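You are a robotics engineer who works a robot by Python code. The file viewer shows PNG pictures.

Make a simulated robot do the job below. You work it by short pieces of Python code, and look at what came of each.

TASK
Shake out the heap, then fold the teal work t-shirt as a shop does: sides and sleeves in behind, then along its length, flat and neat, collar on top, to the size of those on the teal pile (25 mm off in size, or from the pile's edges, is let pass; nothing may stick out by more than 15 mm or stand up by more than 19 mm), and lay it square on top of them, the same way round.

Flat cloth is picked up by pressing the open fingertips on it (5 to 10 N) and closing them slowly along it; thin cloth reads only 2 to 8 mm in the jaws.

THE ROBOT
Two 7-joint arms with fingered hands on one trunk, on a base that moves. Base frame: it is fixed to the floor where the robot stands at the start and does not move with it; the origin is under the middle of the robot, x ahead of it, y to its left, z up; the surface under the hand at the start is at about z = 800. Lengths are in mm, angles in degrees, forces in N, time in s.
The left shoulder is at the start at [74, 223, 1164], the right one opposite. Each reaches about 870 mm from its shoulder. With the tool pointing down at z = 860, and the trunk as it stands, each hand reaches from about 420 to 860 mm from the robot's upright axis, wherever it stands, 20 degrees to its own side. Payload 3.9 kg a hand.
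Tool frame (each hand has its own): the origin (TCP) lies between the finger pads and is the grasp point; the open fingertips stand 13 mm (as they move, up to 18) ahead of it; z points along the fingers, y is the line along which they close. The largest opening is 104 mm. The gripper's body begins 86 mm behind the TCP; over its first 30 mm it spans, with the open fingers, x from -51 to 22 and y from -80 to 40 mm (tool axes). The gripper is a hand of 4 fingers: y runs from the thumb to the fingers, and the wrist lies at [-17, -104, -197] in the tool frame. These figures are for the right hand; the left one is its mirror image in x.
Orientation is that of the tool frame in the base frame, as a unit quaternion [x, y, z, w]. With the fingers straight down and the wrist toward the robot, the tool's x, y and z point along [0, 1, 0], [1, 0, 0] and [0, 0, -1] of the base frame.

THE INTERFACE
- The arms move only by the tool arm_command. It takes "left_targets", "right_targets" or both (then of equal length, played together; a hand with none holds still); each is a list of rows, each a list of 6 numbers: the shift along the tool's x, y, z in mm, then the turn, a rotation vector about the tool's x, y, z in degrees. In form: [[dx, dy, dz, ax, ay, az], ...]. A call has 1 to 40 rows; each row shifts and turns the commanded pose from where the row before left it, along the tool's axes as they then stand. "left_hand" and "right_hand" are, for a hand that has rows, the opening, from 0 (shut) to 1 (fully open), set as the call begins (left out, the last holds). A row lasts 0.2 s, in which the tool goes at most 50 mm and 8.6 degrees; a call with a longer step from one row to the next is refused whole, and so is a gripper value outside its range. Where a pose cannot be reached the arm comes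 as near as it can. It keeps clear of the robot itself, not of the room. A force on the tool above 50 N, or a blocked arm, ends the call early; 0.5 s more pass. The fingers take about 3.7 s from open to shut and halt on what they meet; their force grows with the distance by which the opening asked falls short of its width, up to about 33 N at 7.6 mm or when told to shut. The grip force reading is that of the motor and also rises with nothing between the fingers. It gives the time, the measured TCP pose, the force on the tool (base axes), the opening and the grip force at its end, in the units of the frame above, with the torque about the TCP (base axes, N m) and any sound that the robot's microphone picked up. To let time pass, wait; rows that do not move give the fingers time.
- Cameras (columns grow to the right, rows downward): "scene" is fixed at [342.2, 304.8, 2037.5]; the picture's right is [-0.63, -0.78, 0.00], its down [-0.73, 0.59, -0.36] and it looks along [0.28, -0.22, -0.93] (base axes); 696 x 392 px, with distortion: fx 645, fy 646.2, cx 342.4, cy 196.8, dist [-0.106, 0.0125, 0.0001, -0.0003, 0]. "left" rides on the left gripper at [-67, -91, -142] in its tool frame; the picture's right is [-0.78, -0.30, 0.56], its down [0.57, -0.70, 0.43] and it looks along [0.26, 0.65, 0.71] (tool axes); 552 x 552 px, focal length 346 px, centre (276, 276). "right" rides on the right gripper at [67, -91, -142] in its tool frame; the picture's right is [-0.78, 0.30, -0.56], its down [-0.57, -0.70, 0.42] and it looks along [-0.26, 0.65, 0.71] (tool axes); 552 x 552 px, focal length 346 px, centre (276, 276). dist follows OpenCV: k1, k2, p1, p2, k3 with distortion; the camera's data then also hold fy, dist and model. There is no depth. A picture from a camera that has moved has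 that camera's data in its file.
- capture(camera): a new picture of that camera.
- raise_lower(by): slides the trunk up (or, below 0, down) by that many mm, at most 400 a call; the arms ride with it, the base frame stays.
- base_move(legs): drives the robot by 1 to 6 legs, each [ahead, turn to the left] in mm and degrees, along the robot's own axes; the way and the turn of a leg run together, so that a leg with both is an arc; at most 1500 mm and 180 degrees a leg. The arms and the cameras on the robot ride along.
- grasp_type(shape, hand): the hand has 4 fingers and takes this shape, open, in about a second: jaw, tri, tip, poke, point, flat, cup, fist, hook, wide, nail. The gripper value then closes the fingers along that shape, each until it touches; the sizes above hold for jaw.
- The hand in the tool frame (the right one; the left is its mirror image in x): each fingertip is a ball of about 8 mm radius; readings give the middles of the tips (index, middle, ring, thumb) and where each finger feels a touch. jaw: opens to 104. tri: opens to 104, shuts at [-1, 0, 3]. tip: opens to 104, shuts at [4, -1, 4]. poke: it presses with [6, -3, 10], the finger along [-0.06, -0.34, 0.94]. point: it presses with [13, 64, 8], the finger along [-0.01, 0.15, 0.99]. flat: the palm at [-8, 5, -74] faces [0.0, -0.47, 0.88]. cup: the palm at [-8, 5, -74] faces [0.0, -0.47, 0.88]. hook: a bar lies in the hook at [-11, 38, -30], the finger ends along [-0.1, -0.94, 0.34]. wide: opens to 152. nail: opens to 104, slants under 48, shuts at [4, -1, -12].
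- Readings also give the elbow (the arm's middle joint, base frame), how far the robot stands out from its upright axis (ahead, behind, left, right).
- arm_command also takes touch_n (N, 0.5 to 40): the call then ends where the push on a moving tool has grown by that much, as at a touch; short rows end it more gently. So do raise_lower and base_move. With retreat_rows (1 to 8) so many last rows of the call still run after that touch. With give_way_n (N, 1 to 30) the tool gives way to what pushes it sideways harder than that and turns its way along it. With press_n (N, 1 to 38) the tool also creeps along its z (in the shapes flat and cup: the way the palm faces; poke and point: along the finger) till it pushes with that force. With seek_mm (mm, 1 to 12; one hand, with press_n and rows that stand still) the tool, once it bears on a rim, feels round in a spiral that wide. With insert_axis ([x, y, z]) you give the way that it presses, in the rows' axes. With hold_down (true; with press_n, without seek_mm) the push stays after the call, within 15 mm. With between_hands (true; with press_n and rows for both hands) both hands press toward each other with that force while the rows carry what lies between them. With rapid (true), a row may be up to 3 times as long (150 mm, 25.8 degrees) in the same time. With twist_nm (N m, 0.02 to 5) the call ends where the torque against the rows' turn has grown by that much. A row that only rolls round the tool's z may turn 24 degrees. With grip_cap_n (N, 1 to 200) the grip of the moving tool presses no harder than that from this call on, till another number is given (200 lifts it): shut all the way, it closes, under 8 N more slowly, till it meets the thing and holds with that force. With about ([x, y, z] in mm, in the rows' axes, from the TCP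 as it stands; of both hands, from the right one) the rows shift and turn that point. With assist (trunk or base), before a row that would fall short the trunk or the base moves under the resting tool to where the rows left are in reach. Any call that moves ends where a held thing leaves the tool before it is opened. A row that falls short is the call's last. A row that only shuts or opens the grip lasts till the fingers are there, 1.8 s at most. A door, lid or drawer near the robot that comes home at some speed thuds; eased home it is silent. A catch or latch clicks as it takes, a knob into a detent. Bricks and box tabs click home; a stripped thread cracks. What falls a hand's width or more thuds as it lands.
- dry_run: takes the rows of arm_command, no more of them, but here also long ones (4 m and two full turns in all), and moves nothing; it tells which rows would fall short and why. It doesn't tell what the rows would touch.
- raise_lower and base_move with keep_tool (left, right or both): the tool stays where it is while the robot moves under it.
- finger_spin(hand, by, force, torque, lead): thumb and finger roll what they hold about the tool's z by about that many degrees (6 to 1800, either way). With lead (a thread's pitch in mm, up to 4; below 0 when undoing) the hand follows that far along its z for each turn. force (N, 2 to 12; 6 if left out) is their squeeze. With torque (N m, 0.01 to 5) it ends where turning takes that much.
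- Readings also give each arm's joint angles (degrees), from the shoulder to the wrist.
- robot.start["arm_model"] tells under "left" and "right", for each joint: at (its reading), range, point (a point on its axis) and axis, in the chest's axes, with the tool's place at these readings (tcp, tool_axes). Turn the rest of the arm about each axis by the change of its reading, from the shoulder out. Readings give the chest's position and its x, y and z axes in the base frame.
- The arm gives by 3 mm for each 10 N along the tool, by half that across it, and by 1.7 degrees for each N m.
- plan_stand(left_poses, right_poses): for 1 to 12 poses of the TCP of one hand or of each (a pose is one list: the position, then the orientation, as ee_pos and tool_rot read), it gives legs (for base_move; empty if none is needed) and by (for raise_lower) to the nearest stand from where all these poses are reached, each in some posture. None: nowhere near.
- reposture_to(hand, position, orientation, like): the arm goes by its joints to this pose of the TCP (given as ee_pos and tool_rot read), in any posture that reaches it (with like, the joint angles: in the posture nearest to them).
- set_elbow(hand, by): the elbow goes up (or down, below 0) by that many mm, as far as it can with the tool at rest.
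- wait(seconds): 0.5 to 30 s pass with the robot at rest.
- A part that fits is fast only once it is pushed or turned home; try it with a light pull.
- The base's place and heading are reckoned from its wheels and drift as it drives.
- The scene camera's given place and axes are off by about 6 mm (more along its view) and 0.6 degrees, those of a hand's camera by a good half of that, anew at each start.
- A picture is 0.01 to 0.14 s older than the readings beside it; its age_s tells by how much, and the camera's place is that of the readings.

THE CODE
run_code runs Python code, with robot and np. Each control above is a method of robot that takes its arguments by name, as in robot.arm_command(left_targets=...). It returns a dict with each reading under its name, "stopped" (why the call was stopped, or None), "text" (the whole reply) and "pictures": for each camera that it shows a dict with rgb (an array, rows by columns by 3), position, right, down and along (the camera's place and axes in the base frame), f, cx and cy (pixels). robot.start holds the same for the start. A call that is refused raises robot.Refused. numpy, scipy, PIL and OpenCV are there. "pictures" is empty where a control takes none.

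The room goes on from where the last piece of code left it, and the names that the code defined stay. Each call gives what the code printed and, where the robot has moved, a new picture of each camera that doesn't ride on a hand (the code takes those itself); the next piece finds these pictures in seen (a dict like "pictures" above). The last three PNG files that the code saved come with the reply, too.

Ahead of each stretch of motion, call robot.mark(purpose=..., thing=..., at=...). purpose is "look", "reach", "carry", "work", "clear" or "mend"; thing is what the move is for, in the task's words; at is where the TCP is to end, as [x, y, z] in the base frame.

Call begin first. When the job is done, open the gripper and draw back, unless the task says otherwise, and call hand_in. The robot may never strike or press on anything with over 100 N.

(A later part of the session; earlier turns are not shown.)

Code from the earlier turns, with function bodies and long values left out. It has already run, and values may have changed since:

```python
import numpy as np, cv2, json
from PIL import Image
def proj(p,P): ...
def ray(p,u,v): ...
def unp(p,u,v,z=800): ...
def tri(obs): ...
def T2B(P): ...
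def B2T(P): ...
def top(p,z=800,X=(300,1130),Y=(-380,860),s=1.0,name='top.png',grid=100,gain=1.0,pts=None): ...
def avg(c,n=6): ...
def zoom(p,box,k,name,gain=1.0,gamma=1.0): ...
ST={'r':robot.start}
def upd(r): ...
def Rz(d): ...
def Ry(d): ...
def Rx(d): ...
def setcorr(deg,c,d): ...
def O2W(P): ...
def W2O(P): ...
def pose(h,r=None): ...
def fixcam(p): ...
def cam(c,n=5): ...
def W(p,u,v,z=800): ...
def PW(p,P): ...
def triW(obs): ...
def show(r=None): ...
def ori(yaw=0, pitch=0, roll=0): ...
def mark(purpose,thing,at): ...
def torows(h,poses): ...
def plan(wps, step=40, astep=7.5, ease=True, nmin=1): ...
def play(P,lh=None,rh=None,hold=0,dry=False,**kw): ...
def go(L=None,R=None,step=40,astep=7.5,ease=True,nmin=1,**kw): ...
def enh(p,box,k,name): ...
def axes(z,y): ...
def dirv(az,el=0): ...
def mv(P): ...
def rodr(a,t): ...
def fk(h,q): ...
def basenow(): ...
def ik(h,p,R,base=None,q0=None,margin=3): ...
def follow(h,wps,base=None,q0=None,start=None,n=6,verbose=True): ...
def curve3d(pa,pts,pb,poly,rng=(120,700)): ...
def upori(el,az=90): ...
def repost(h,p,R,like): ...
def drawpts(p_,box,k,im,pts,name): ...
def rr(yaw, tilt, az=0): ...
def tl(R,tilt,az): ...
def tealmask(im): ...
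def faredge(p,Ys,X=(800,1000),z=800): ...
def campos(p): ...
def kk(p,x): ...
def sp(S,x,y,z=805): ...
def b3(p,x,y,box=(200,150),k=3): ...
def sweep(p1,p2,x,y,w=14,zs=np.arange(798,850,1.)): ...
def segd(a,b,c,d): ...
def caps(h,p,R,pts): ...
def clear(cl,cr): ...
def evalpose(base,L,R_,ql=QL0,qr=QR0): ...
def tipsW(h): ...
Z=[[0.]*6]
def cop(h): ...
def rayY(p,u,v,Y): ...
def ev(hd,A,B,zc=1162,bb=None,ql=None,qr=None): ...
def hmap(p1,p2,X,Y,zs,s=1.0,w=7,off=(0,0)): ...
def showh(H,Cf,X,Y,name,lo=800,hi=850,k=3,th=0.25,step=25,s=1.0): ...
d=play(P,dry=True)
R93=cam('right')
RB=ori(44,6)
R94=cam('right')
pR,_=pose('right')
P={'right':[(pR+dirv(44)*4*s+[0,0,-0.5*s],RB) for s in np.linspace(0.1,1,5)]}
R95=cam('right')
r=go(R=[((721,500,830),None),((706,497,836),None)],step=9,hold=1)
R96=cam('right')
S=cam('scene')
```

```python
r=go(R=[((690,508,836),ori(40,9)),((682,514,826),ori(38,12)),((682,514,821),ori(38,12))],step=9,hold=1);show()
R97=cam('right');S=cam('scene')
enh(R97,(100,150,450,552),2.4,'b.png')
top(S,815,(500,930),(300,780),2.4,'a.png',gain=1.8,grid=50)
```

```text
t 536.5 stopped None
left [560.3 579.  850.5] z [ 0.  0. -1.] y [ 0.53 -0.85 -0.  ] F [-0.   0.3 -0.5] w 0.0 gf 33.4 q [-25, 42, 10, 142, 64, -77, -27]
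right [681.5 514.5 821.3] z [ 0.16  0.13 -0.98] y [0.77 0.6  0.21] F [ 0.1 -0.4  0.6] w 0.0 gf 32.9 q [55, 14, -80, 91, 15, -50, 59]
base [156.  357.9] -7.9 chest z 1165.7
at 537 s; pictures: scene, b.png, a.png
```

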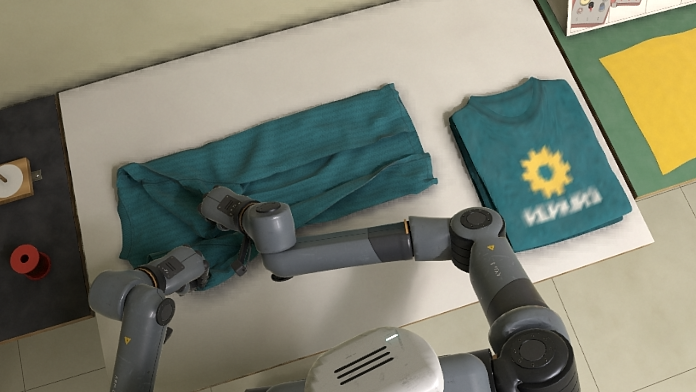

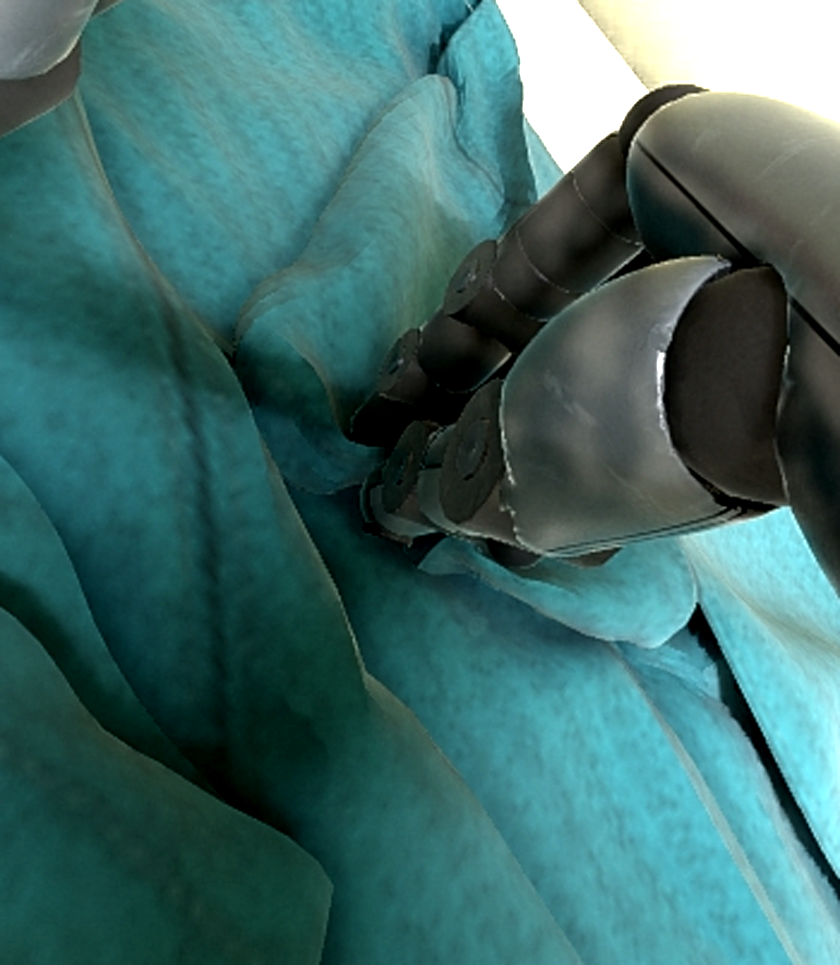

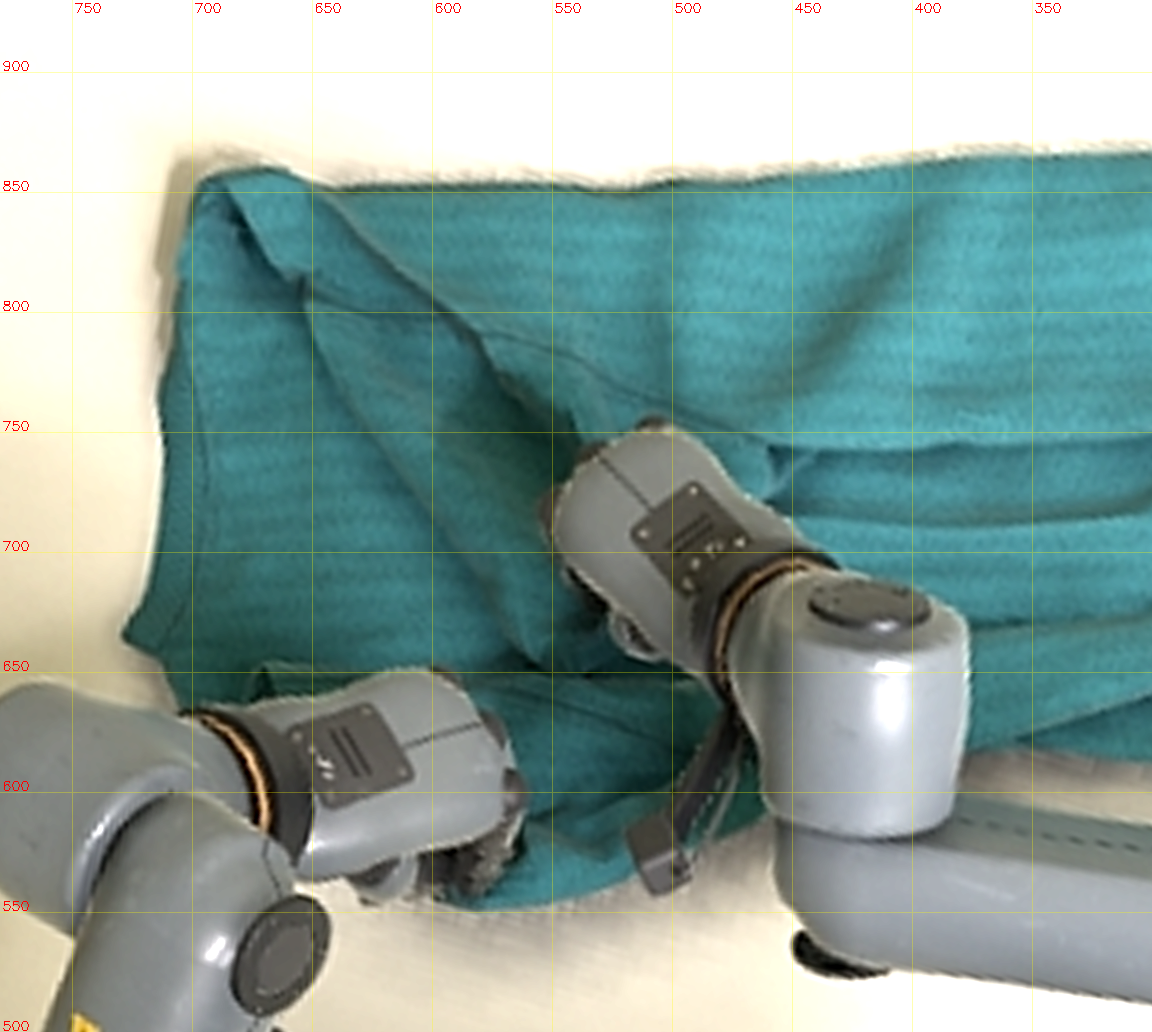

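```python
mark('clear','lower sleeve of the teal t-shirt',(690,370,920))
RB=ori(38,10)
P={'right':[(np.array([683,515,821.])-dirv(38)*3*s,RB) for s in np.linspace(0.1,1,7)]}
r=play(P,rh=0.3)
r=go(R=[((682,511,845),None),((686,450,895),ori(36,8)),((690,370,922),ori(35,6))],step=28,hold=1);show()
R98=cam('right');S=cam('scene')
top(R98,815,(580,900),(380,730),2.8,'b.png',gain=1.8,grid=50)
Image.fromarray(R98['rgb']).resize((828,828)).save('c.png')
top(S,815,(500,930),(50,780),1.8,'a.png',gain=1.8,grid=50)
```

```text
t 540.3 stopped None
left [560.3 578.9 850.5] z [ 0.  0. -1.] y [ 0.53 -0.85 -0.  ] F [ 0.2  0.4 -0.6] w 0.0 gf 33.0 q [-25, 42, 10, 142, 64, -77, -27]
right [690.  369.5 922.6] z [ 0.09  0.06 -0.99] y [0.82 0.57 0.11] F [-0.  -0.5  0.5] w 31.5 gf 0.0 q [60, 40, -68, 116, 38, -60, 49]
base [156.  357.9] -7.9 chest z 1164.5
at 540 s; pictures: scene, b.png, c.png, a.png
```

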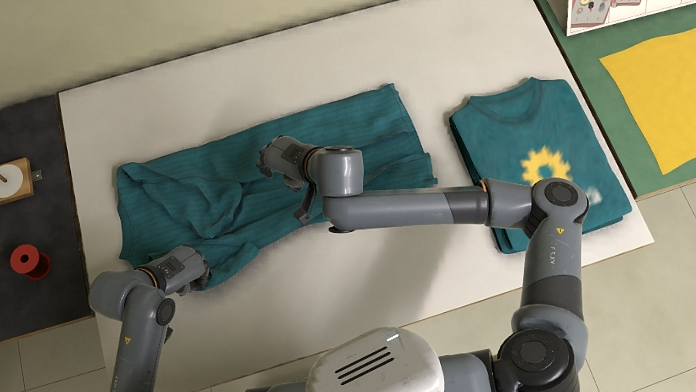

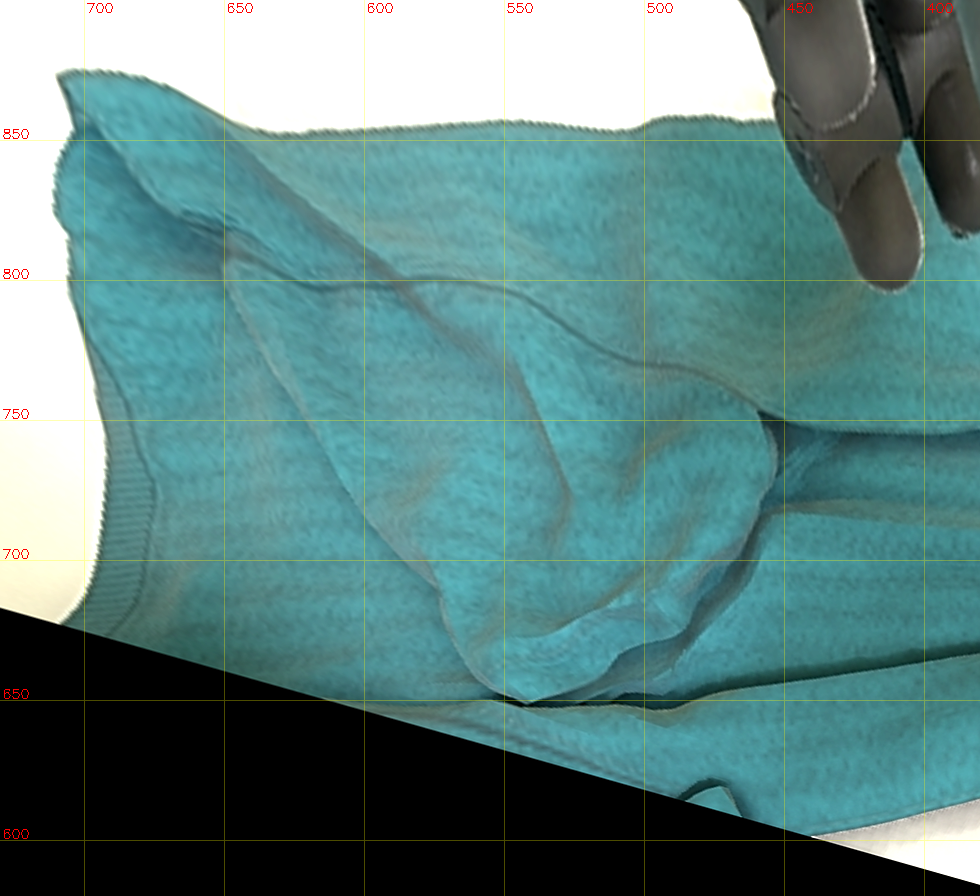

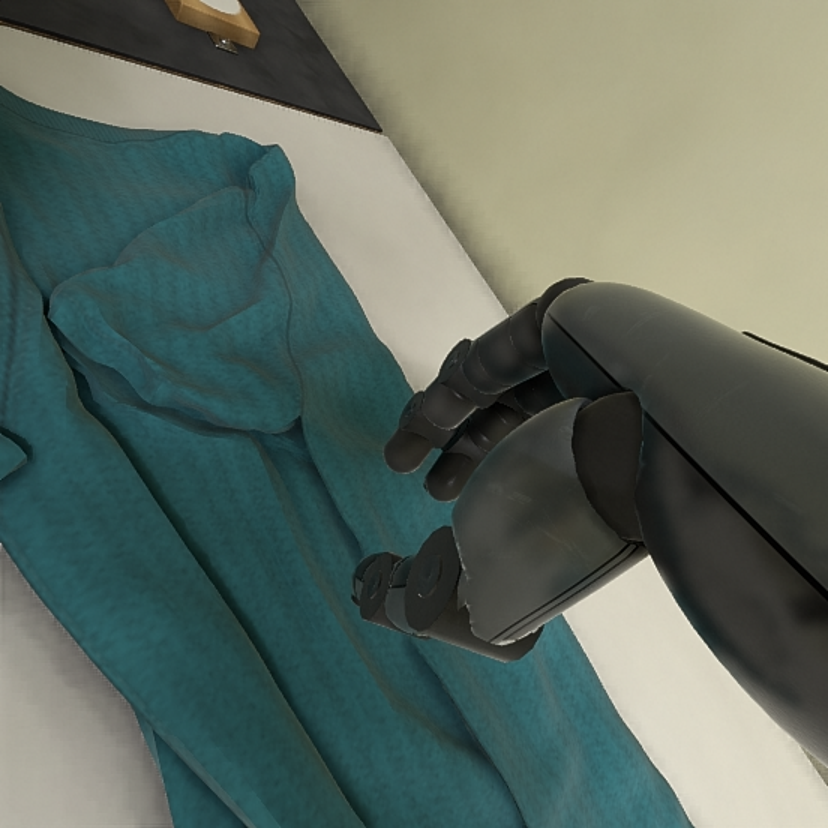

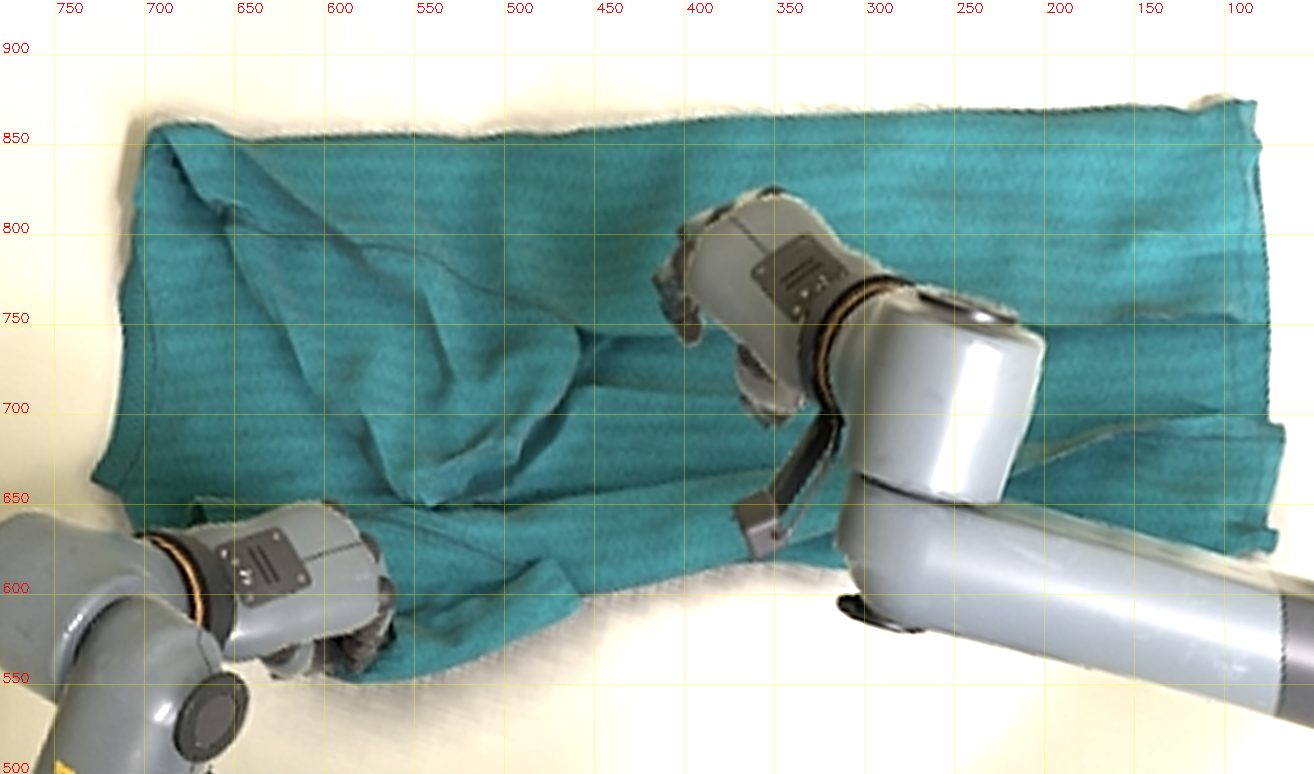

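```python
mark('work','upper sleeve of the teal t-shirt',(795,577,832))
P=plan({'left':[((600,574,900),ori(-48,-8)),((670,570,930),ori(-35,-10)),((745,570,900),ori(-24,-10)),((788,575,850),ori(-16,-14))]},step=22)
d=play(P,dry=True)
if 'every row' in d['text']:
    r=play(P,hold=1);show();print(r['left_fingertips'])
L99=cam('left');R99=cam('right');S=cam('scene')
Image.fromarray(np.hstack([L99['rgb'],R99['rgb']])).resize((1656,828)).save('c.png')
top(R99,818,(580,900),(330,730),2.8,'b.png',gain=1.8,grid=50)
top(S,815,(500,930),(50,780),1.8,'a.png',gain=1.8,grid=50)
```

```text
every row is in reach
left fingertips at the last pose, as now bent (base frame): [[959.0, 256.0, 845.0], [969.0, 271.0, 844.0], [979.0, 286.0, 850.0], [956.0, 269.0, 849.0]]
t 543.6 stopped None
left [788.  574.8 849.6] z [-0.24  0.06 -0.97] y [ 0.93 -0.27 -0.25] F [ 0.1  0.4 -0.6] w 0.0 gf 33.1 q [25, 44, -18, 99, 44, -84, 19]
right [690.3 370.2 922. ] z [ 0.09  0.06 -0.99] y [0.82 0.57 0.11] F [ 0.  -0.1  0.6] w 31.5 gf 0.1 q [60, 40, -68, 115, 38, -60, 49]
base [156.  357.9] -7.9 chest z 1164.5
[[-7.3, 3.1, 3.6], [10.9, 2.3, 5.4], [28.6, 0.3, -0.2], [2.3, -7.4, 2.6]]
at 544 s; pictures: scene, c.png, b.png, a.png
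```

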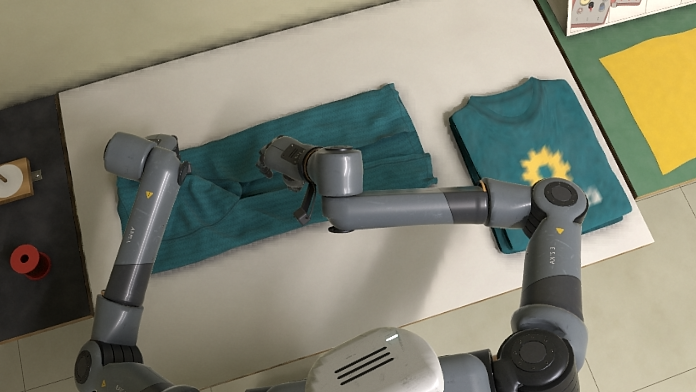

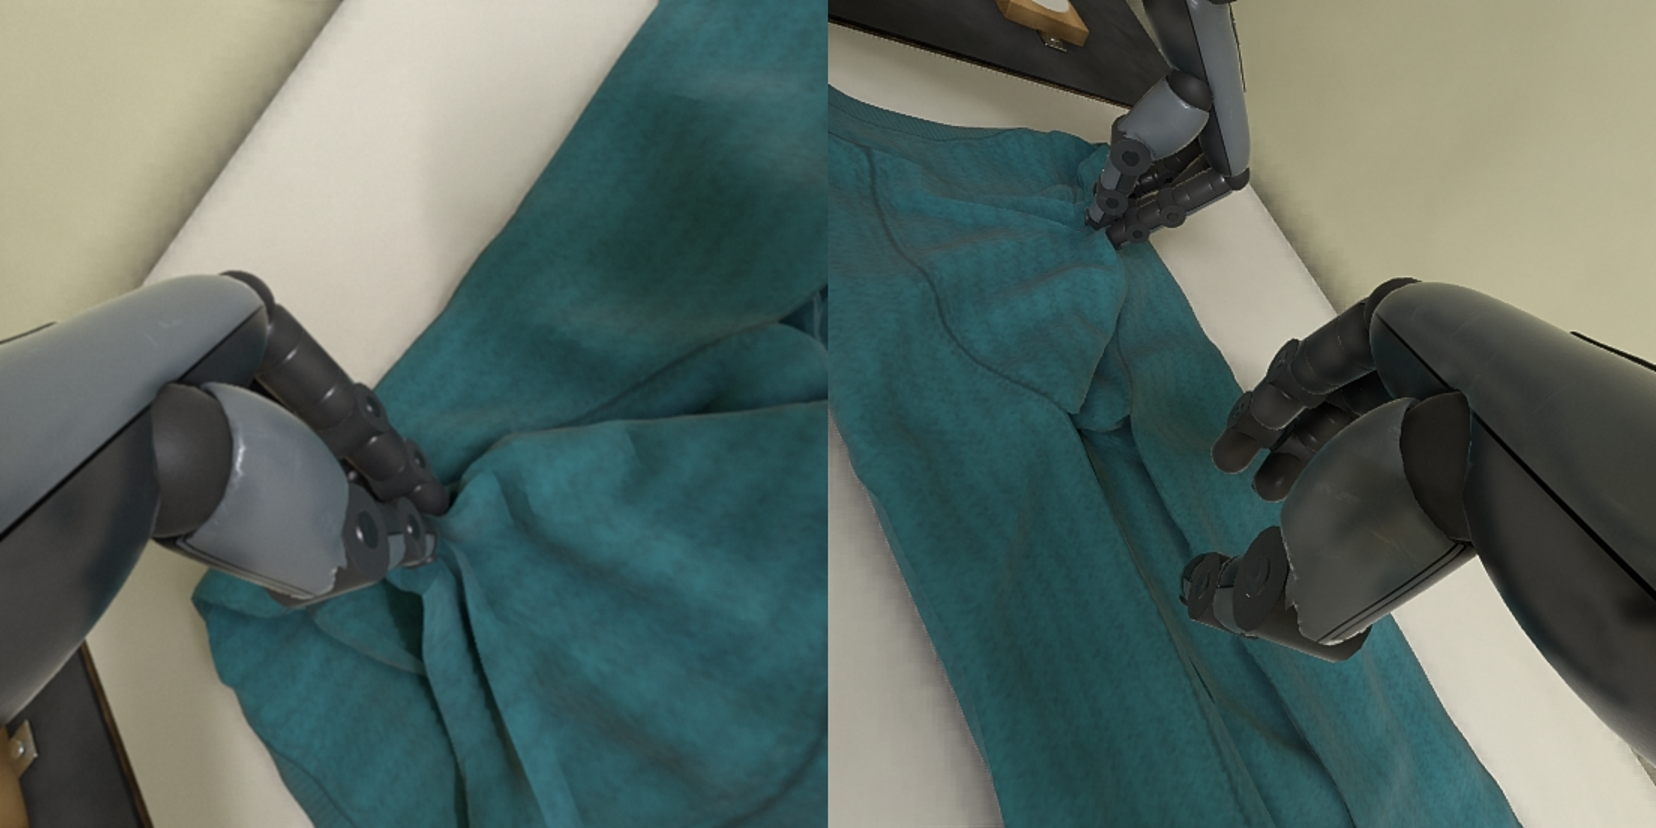

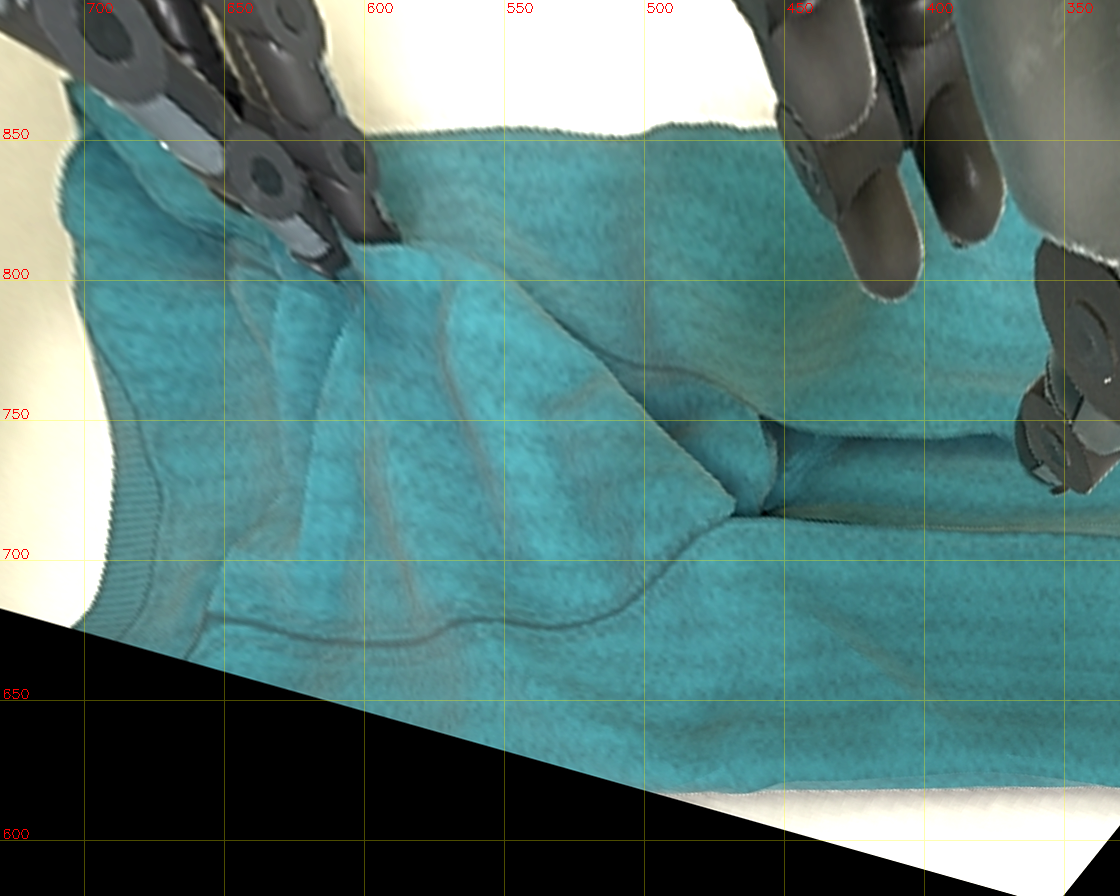

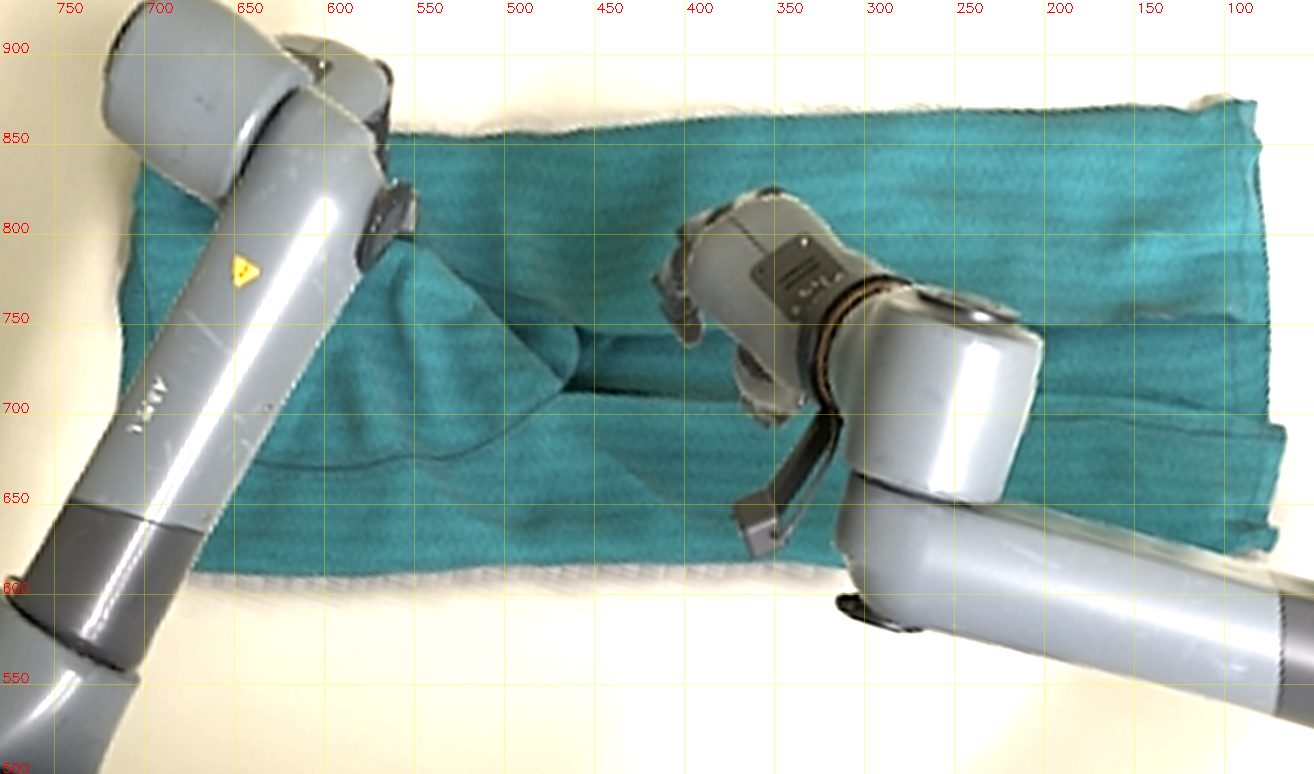

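```python
RA=ori(-22,-14)
r=go(L=[((792,568,836),RA),((793,566,826),RA)],step=9)
mark('clear','upper sleeve of the teal t-shirt',(730,620,925))
P={'left':[(np.array([793,566,826.])+dirv(-22)*10*s,RA) for s in np.linspace(0.1,1,7)]}
r=play(P,lh=0.35)
r=go(L=[((812,559,845),None),((790,580,890),ori(-24,-4)),((715,610,925),ori(-25,6))],step=26,hold=1);show()
L100=cam('left');R100=cam('right');S=cam('scene')
Image.fromarray(np.hstack([L100['rgb'],R100['rgb']])).resize((1656,828)).save('c.png')
top(R100,818,(580,900),(330,730),2.8,'b.png',gain=1.8,grid=50)
X_,Y_=(600,900),(330,730)
best=[]
for ox in (-2,-1,0,1,2):
    H,Cf=hmap(L100,R100,X_,Y_,np.arange(796,850,1.0),off=(ox,0),w=5);best.append((round(float(Cf[80:250,100:280].mean()),3),ox))
H,Cf=hmap(L100,R100,X_,Y_,np.arange(796,850,0.7),off=(max(best)[1],0),w=5);showh(H,Cf,X_,Y_,'a.png');print(best)
```

```text
t 549.2 stopped None
left [715.  610.9 925.3] z [ 0.09 -0.05 -0.99] y [ 0.9  -0.42  0.11] F [ 0.2  0.4 -0.6] w 37.0 gf 0.1 q [-3, 49, 6, 128, 49, -72, 9]
right [690.4 370.2 922. ] z [ 0.09  0.06 -0.99] y [0.82 0.57 0.11] F [-0.2 -0.1  0.4] w 31.5 gf 0.0 q [60, 40, -68, 115, 38, -60, 49]
base [156.  357.9] -7.9 chest z 1164.5
[(0.368, -2), (0.425, -1), (0.461, 0), (0.432, 1), (0.372, 2)]
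at 549 s; pictures: scene, c.png, b.png, a.png
```

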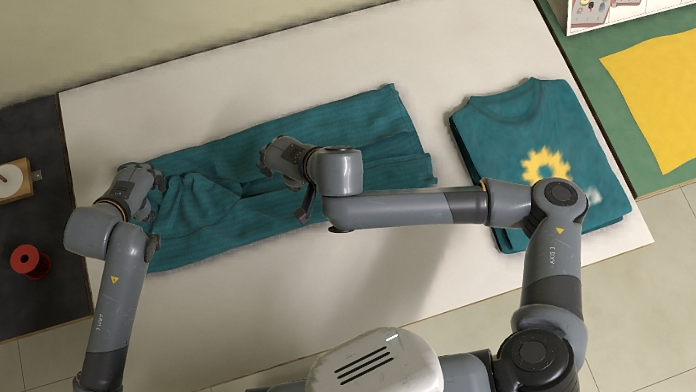

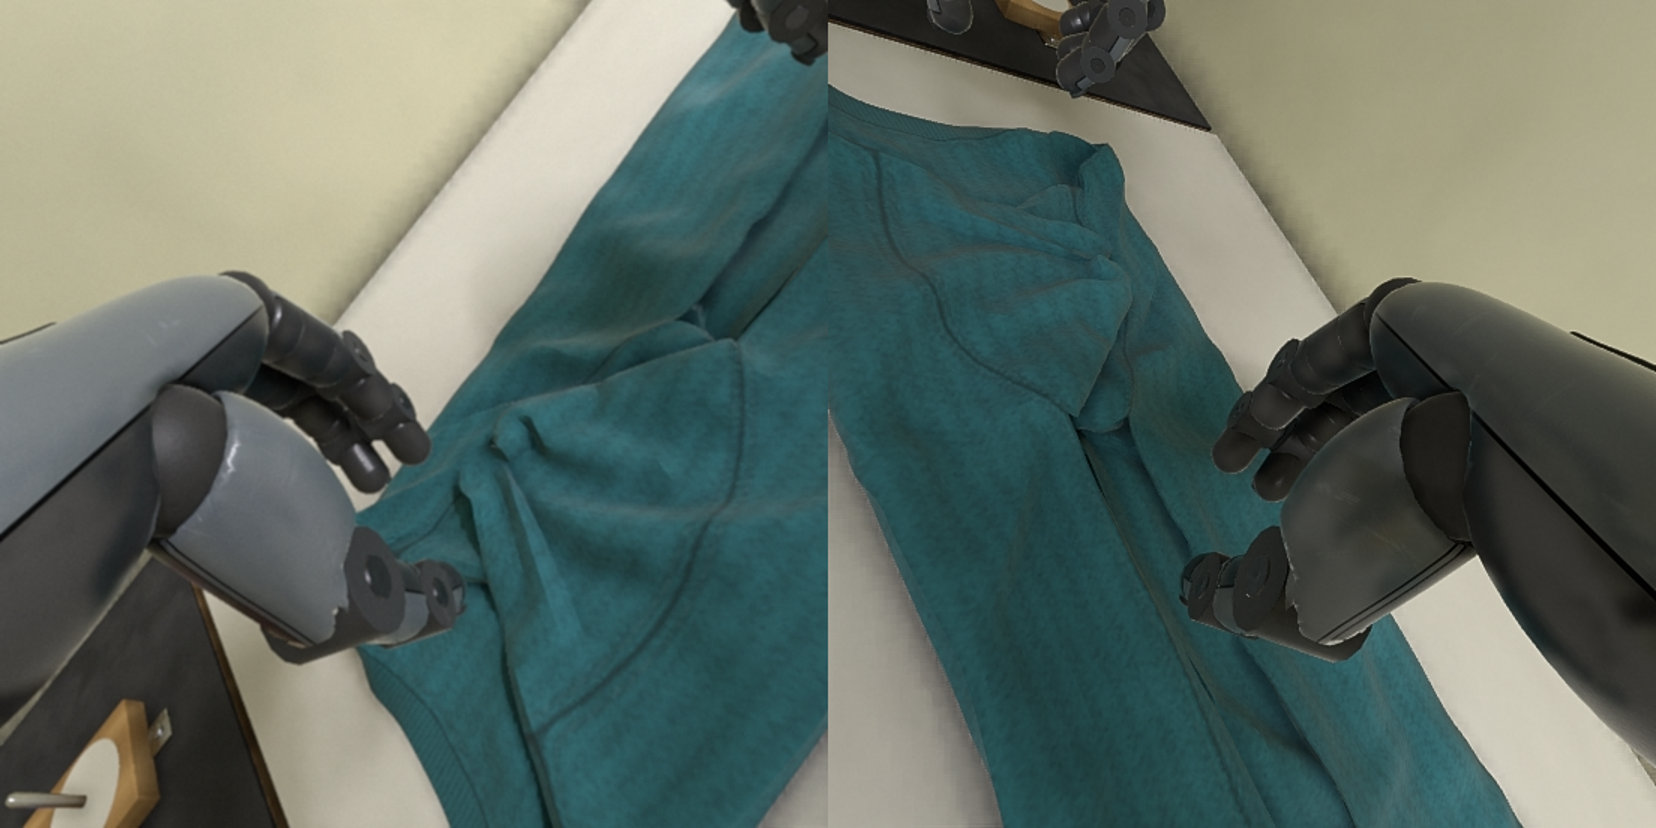

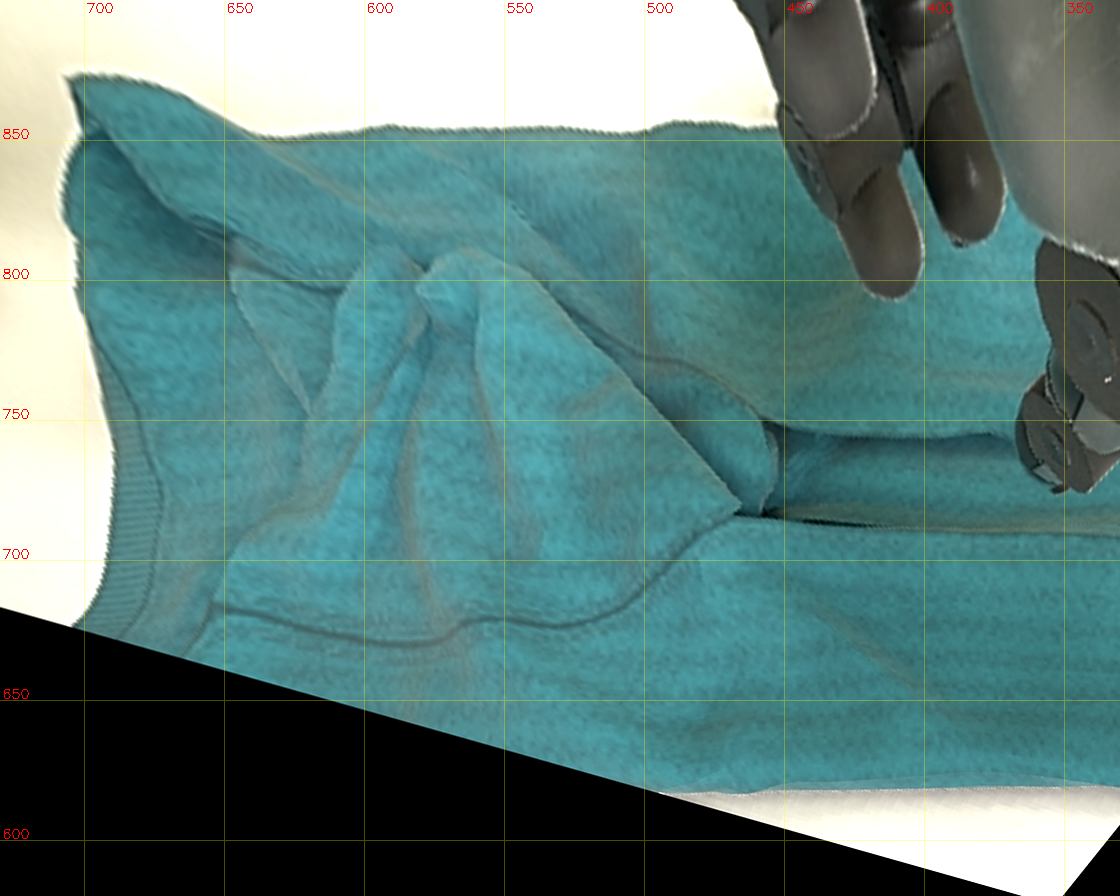

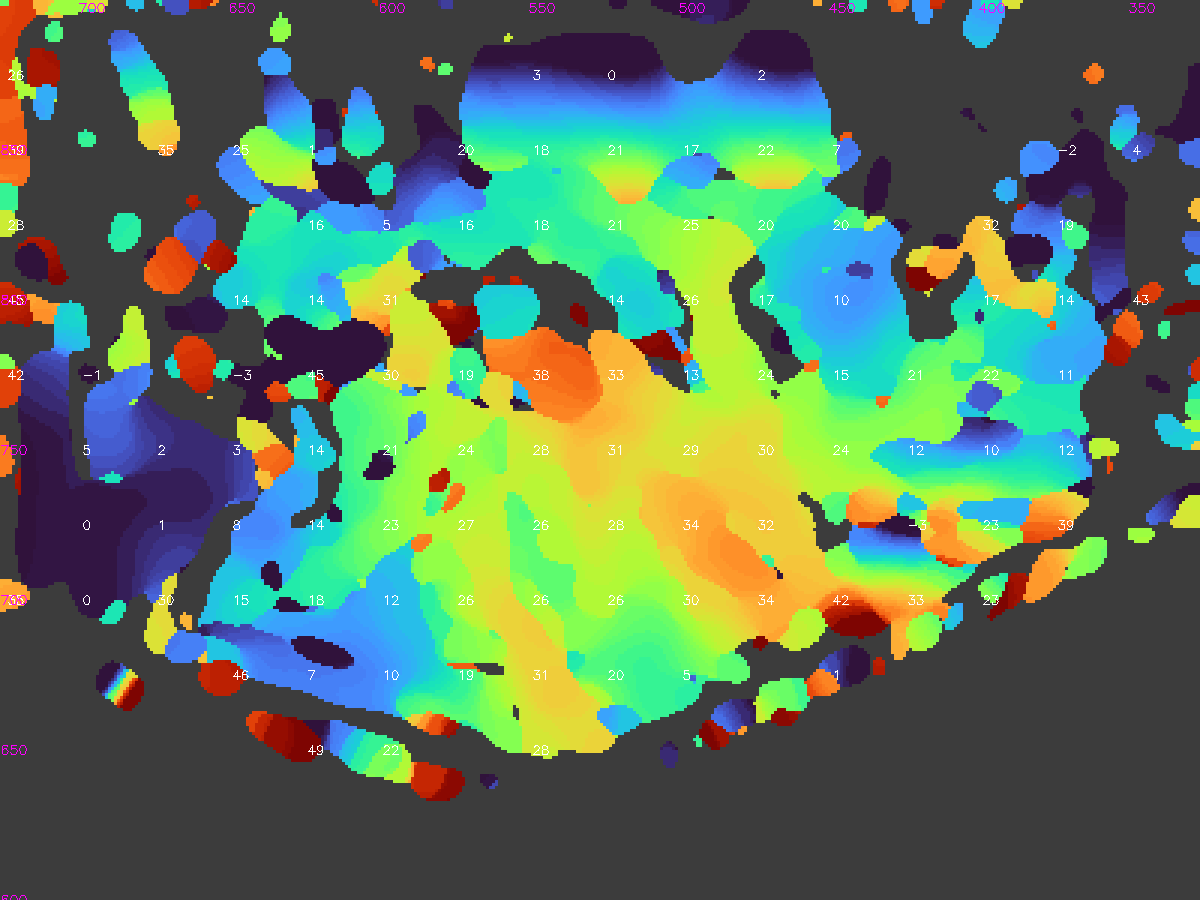

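```python
mark('mend','ridge in the back of the teal t-shirt',(835,485,816))
RLp=ori(-58,1);RRp=tl(ori(68,1),6,-22)
b=basenow();ql0=np.array(ST['r']['left_joint angles']);qr0=np.array(ST['r']['right_joint angles'])
ev(b[2],((640,545,814),RLp),((812,485,816),RRp));ev(b[2],((635,545,814),RLp),((832,485,816),RRp))
P=plan({'left':[((660,560,880),ori(-48,2)),((641,545,845),RLp),((640,545,828),RLp)],'right':[((780,450,895),ori(58,3)),((810,483,850),RRp),((812,485,830),RRp)]},step=26)
d=play(P,dry=True)
if 'every row' in d['text']:
    r=play(P,lh=0.25,rh=0.25)
    r=go(L=[((640,545,818),RLp)],R=[((812,485,820),RRp)],step=6,touch_n=5)
    r=upd(robot.arm_command(left_targets=Z*5,right_targets=Z*5,press_n=4));show()
    L101=cam('left');R101=cam('right')
    Image.fromarray(np.hstack([L101['rgb'],R101['rgb']])).resize((1656,828)).save('c.png')
```

```text
hd -7.9 (640, 545, 814) 0 0 71 [ -8  50  -6 127  63 -66 -22] [ 77  -1 -75  43  87 -41 -25]
  hd -7.9 (635, 545, 814) 0 5 82 [ -9  50  -6 128  62 -66 -22] [ 81 -12 -67  21  91 -43 -40]
every row is in reach
left fingertips at the last pose, as now bent (base frame): [[808.0, 260.0, 824.0], [828.0, 264.0, 824.0], [849.0, 268.0, 828.0], [807.0, 314.0, 824.0]]
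right fingertips at the last pose, as now bent (base frame): [[961.0, 193.0, 825.0], [976.0, 181.0, 827.0], [990.0, 167.0, 832.0], [935.0, 153.0, 827.0]]
t 554.3 stopped None
left [639.9 545.1 814.6] z [ 0.01 -0.01 -1.  ] y [ 0.53 -0.85  0.01] F [0.  0.2 3.6] w 25.4 gf 0.0 q [-8, 48, -6, 127, 62, -68, -23]
right [812.5 484.7 815.2] z [ 0.1  -0.02 -0.99] y [0.37 0.93 0.02] F [ 0.1 -0.2  2.3] w 26.0 gf 0.0 q [77, -3, -74, 39, 88, -42, -28]
base [156.  357.9] -7.9 chest z 1165.1
at 554 s; pictures: scene, c.png
```

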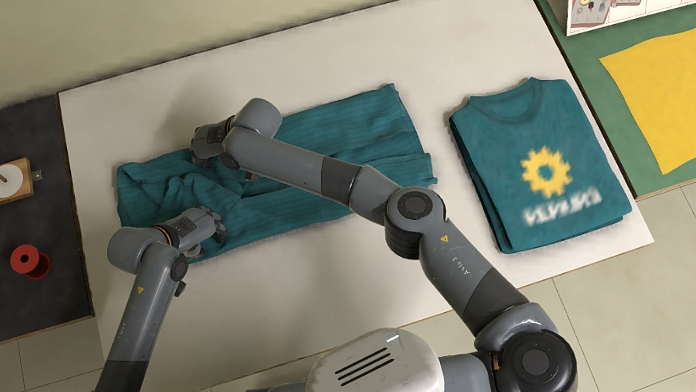

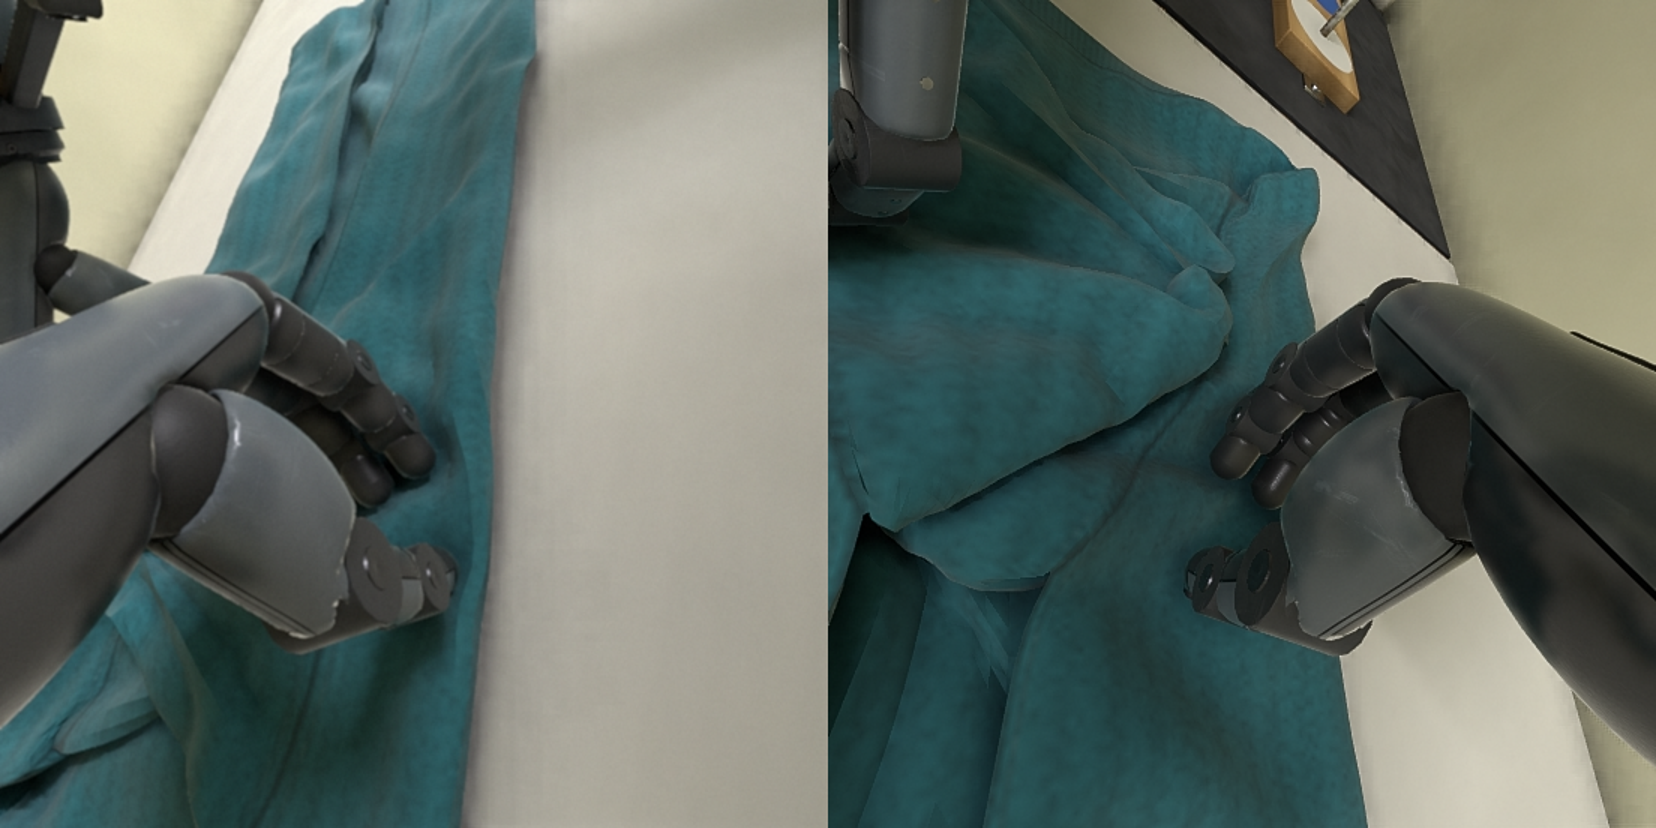

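```python
pL,RL=pose('left');pR,RR_=pose('right')
P=plan({'left':[(pL+[-6,2,0],None)],'right':[(pR+[16,-3,0],tl(ori(60,1),8,-30))]},step=3.2)
d=play(P,dry=True)
if 'every row' in d['text']:
    r=play(P,press_n=4,hold=1);show()
    L102=cam('left');R102=cam('right');S=cam('scene')
    Image.fromarray(np.hstack([L102['rgb'],R102['rgb']])).resize((1656,828)).save('c.png')
    top(S,815,(500,930),(50,780),1.8,'a.png',gain=1.8,grid=50)
```

```text
every row is in reach
left fingertips at the last pose, as now bent (base frame): [[803.0, 269.0, 810.0], [822.0, 274.0, 809.0], [842.0, 277.0, 813.0], [803.0, 313.0, 810.0]]
right fingertips at the last pose, as now bent (base frame): [[977.0, 180.0, 810.0], [990.0, 165.0, 812.0], [1002.0, 150.0, 819.0], [950.0, 147.0, 811.0]]
t 556.6 stopped None
left [634.2 546.3 813.8] z [ 0.01 -0.01 -1.  ] y [ 0.53 -0.85  0.01] F [ 1.7 -0.3  4.2] w 17.2 gf 0.5 q [-10, 48, -6, 128, 62, -67, -23]
right [828.7 481.  814.1] z [ 0.13 -0.05 -0.99] y [0.5  0.86 0.02] F [-0.3 -0.6  1.7] w 23.1 gf 5.4 q [78, -4, -78, 39, 80, -38, -14]
base [156.  357.9] -7.9 chest z 1165.0
at 557 s; pictures: scene, c.png, a.png
```

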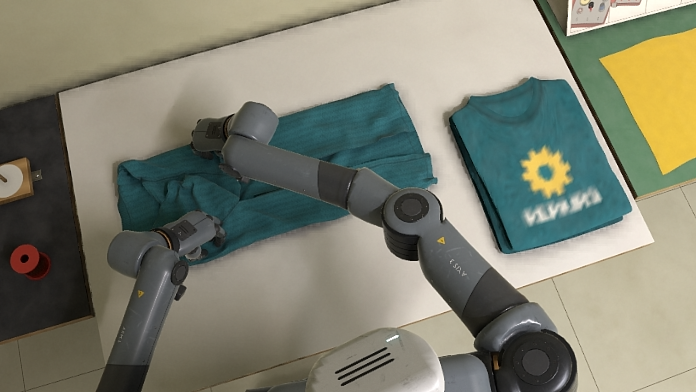

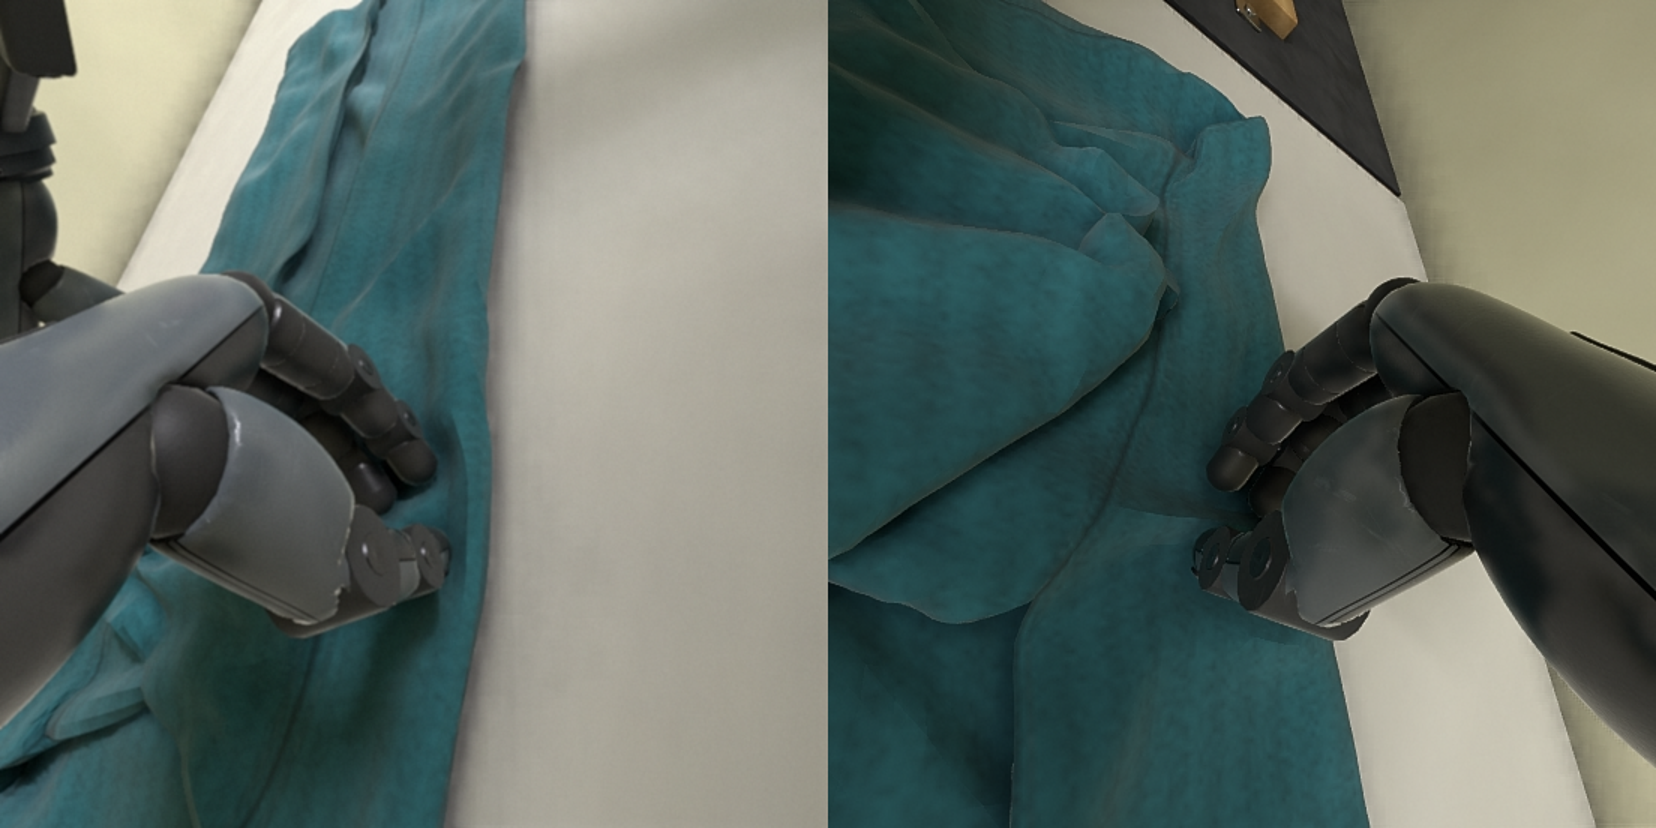

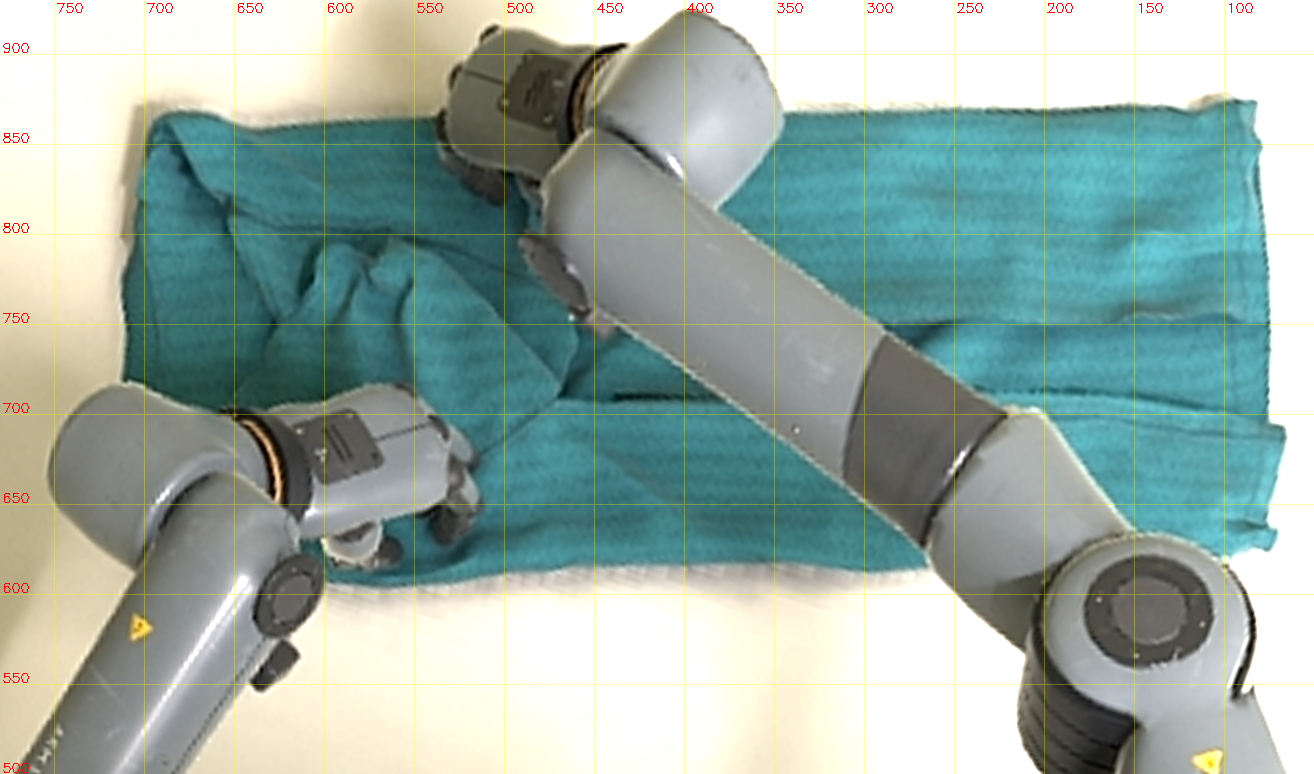

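```python
enh(R102,(0,40,300,420),3.2,'a.png');enh(L100,(280,190,520,500),3.6,'b.png');enh(R100,(20,90,240,310),4.5,'c.png')
```

```text
at 557 s; pictures: a.png, b.png, c.png
```

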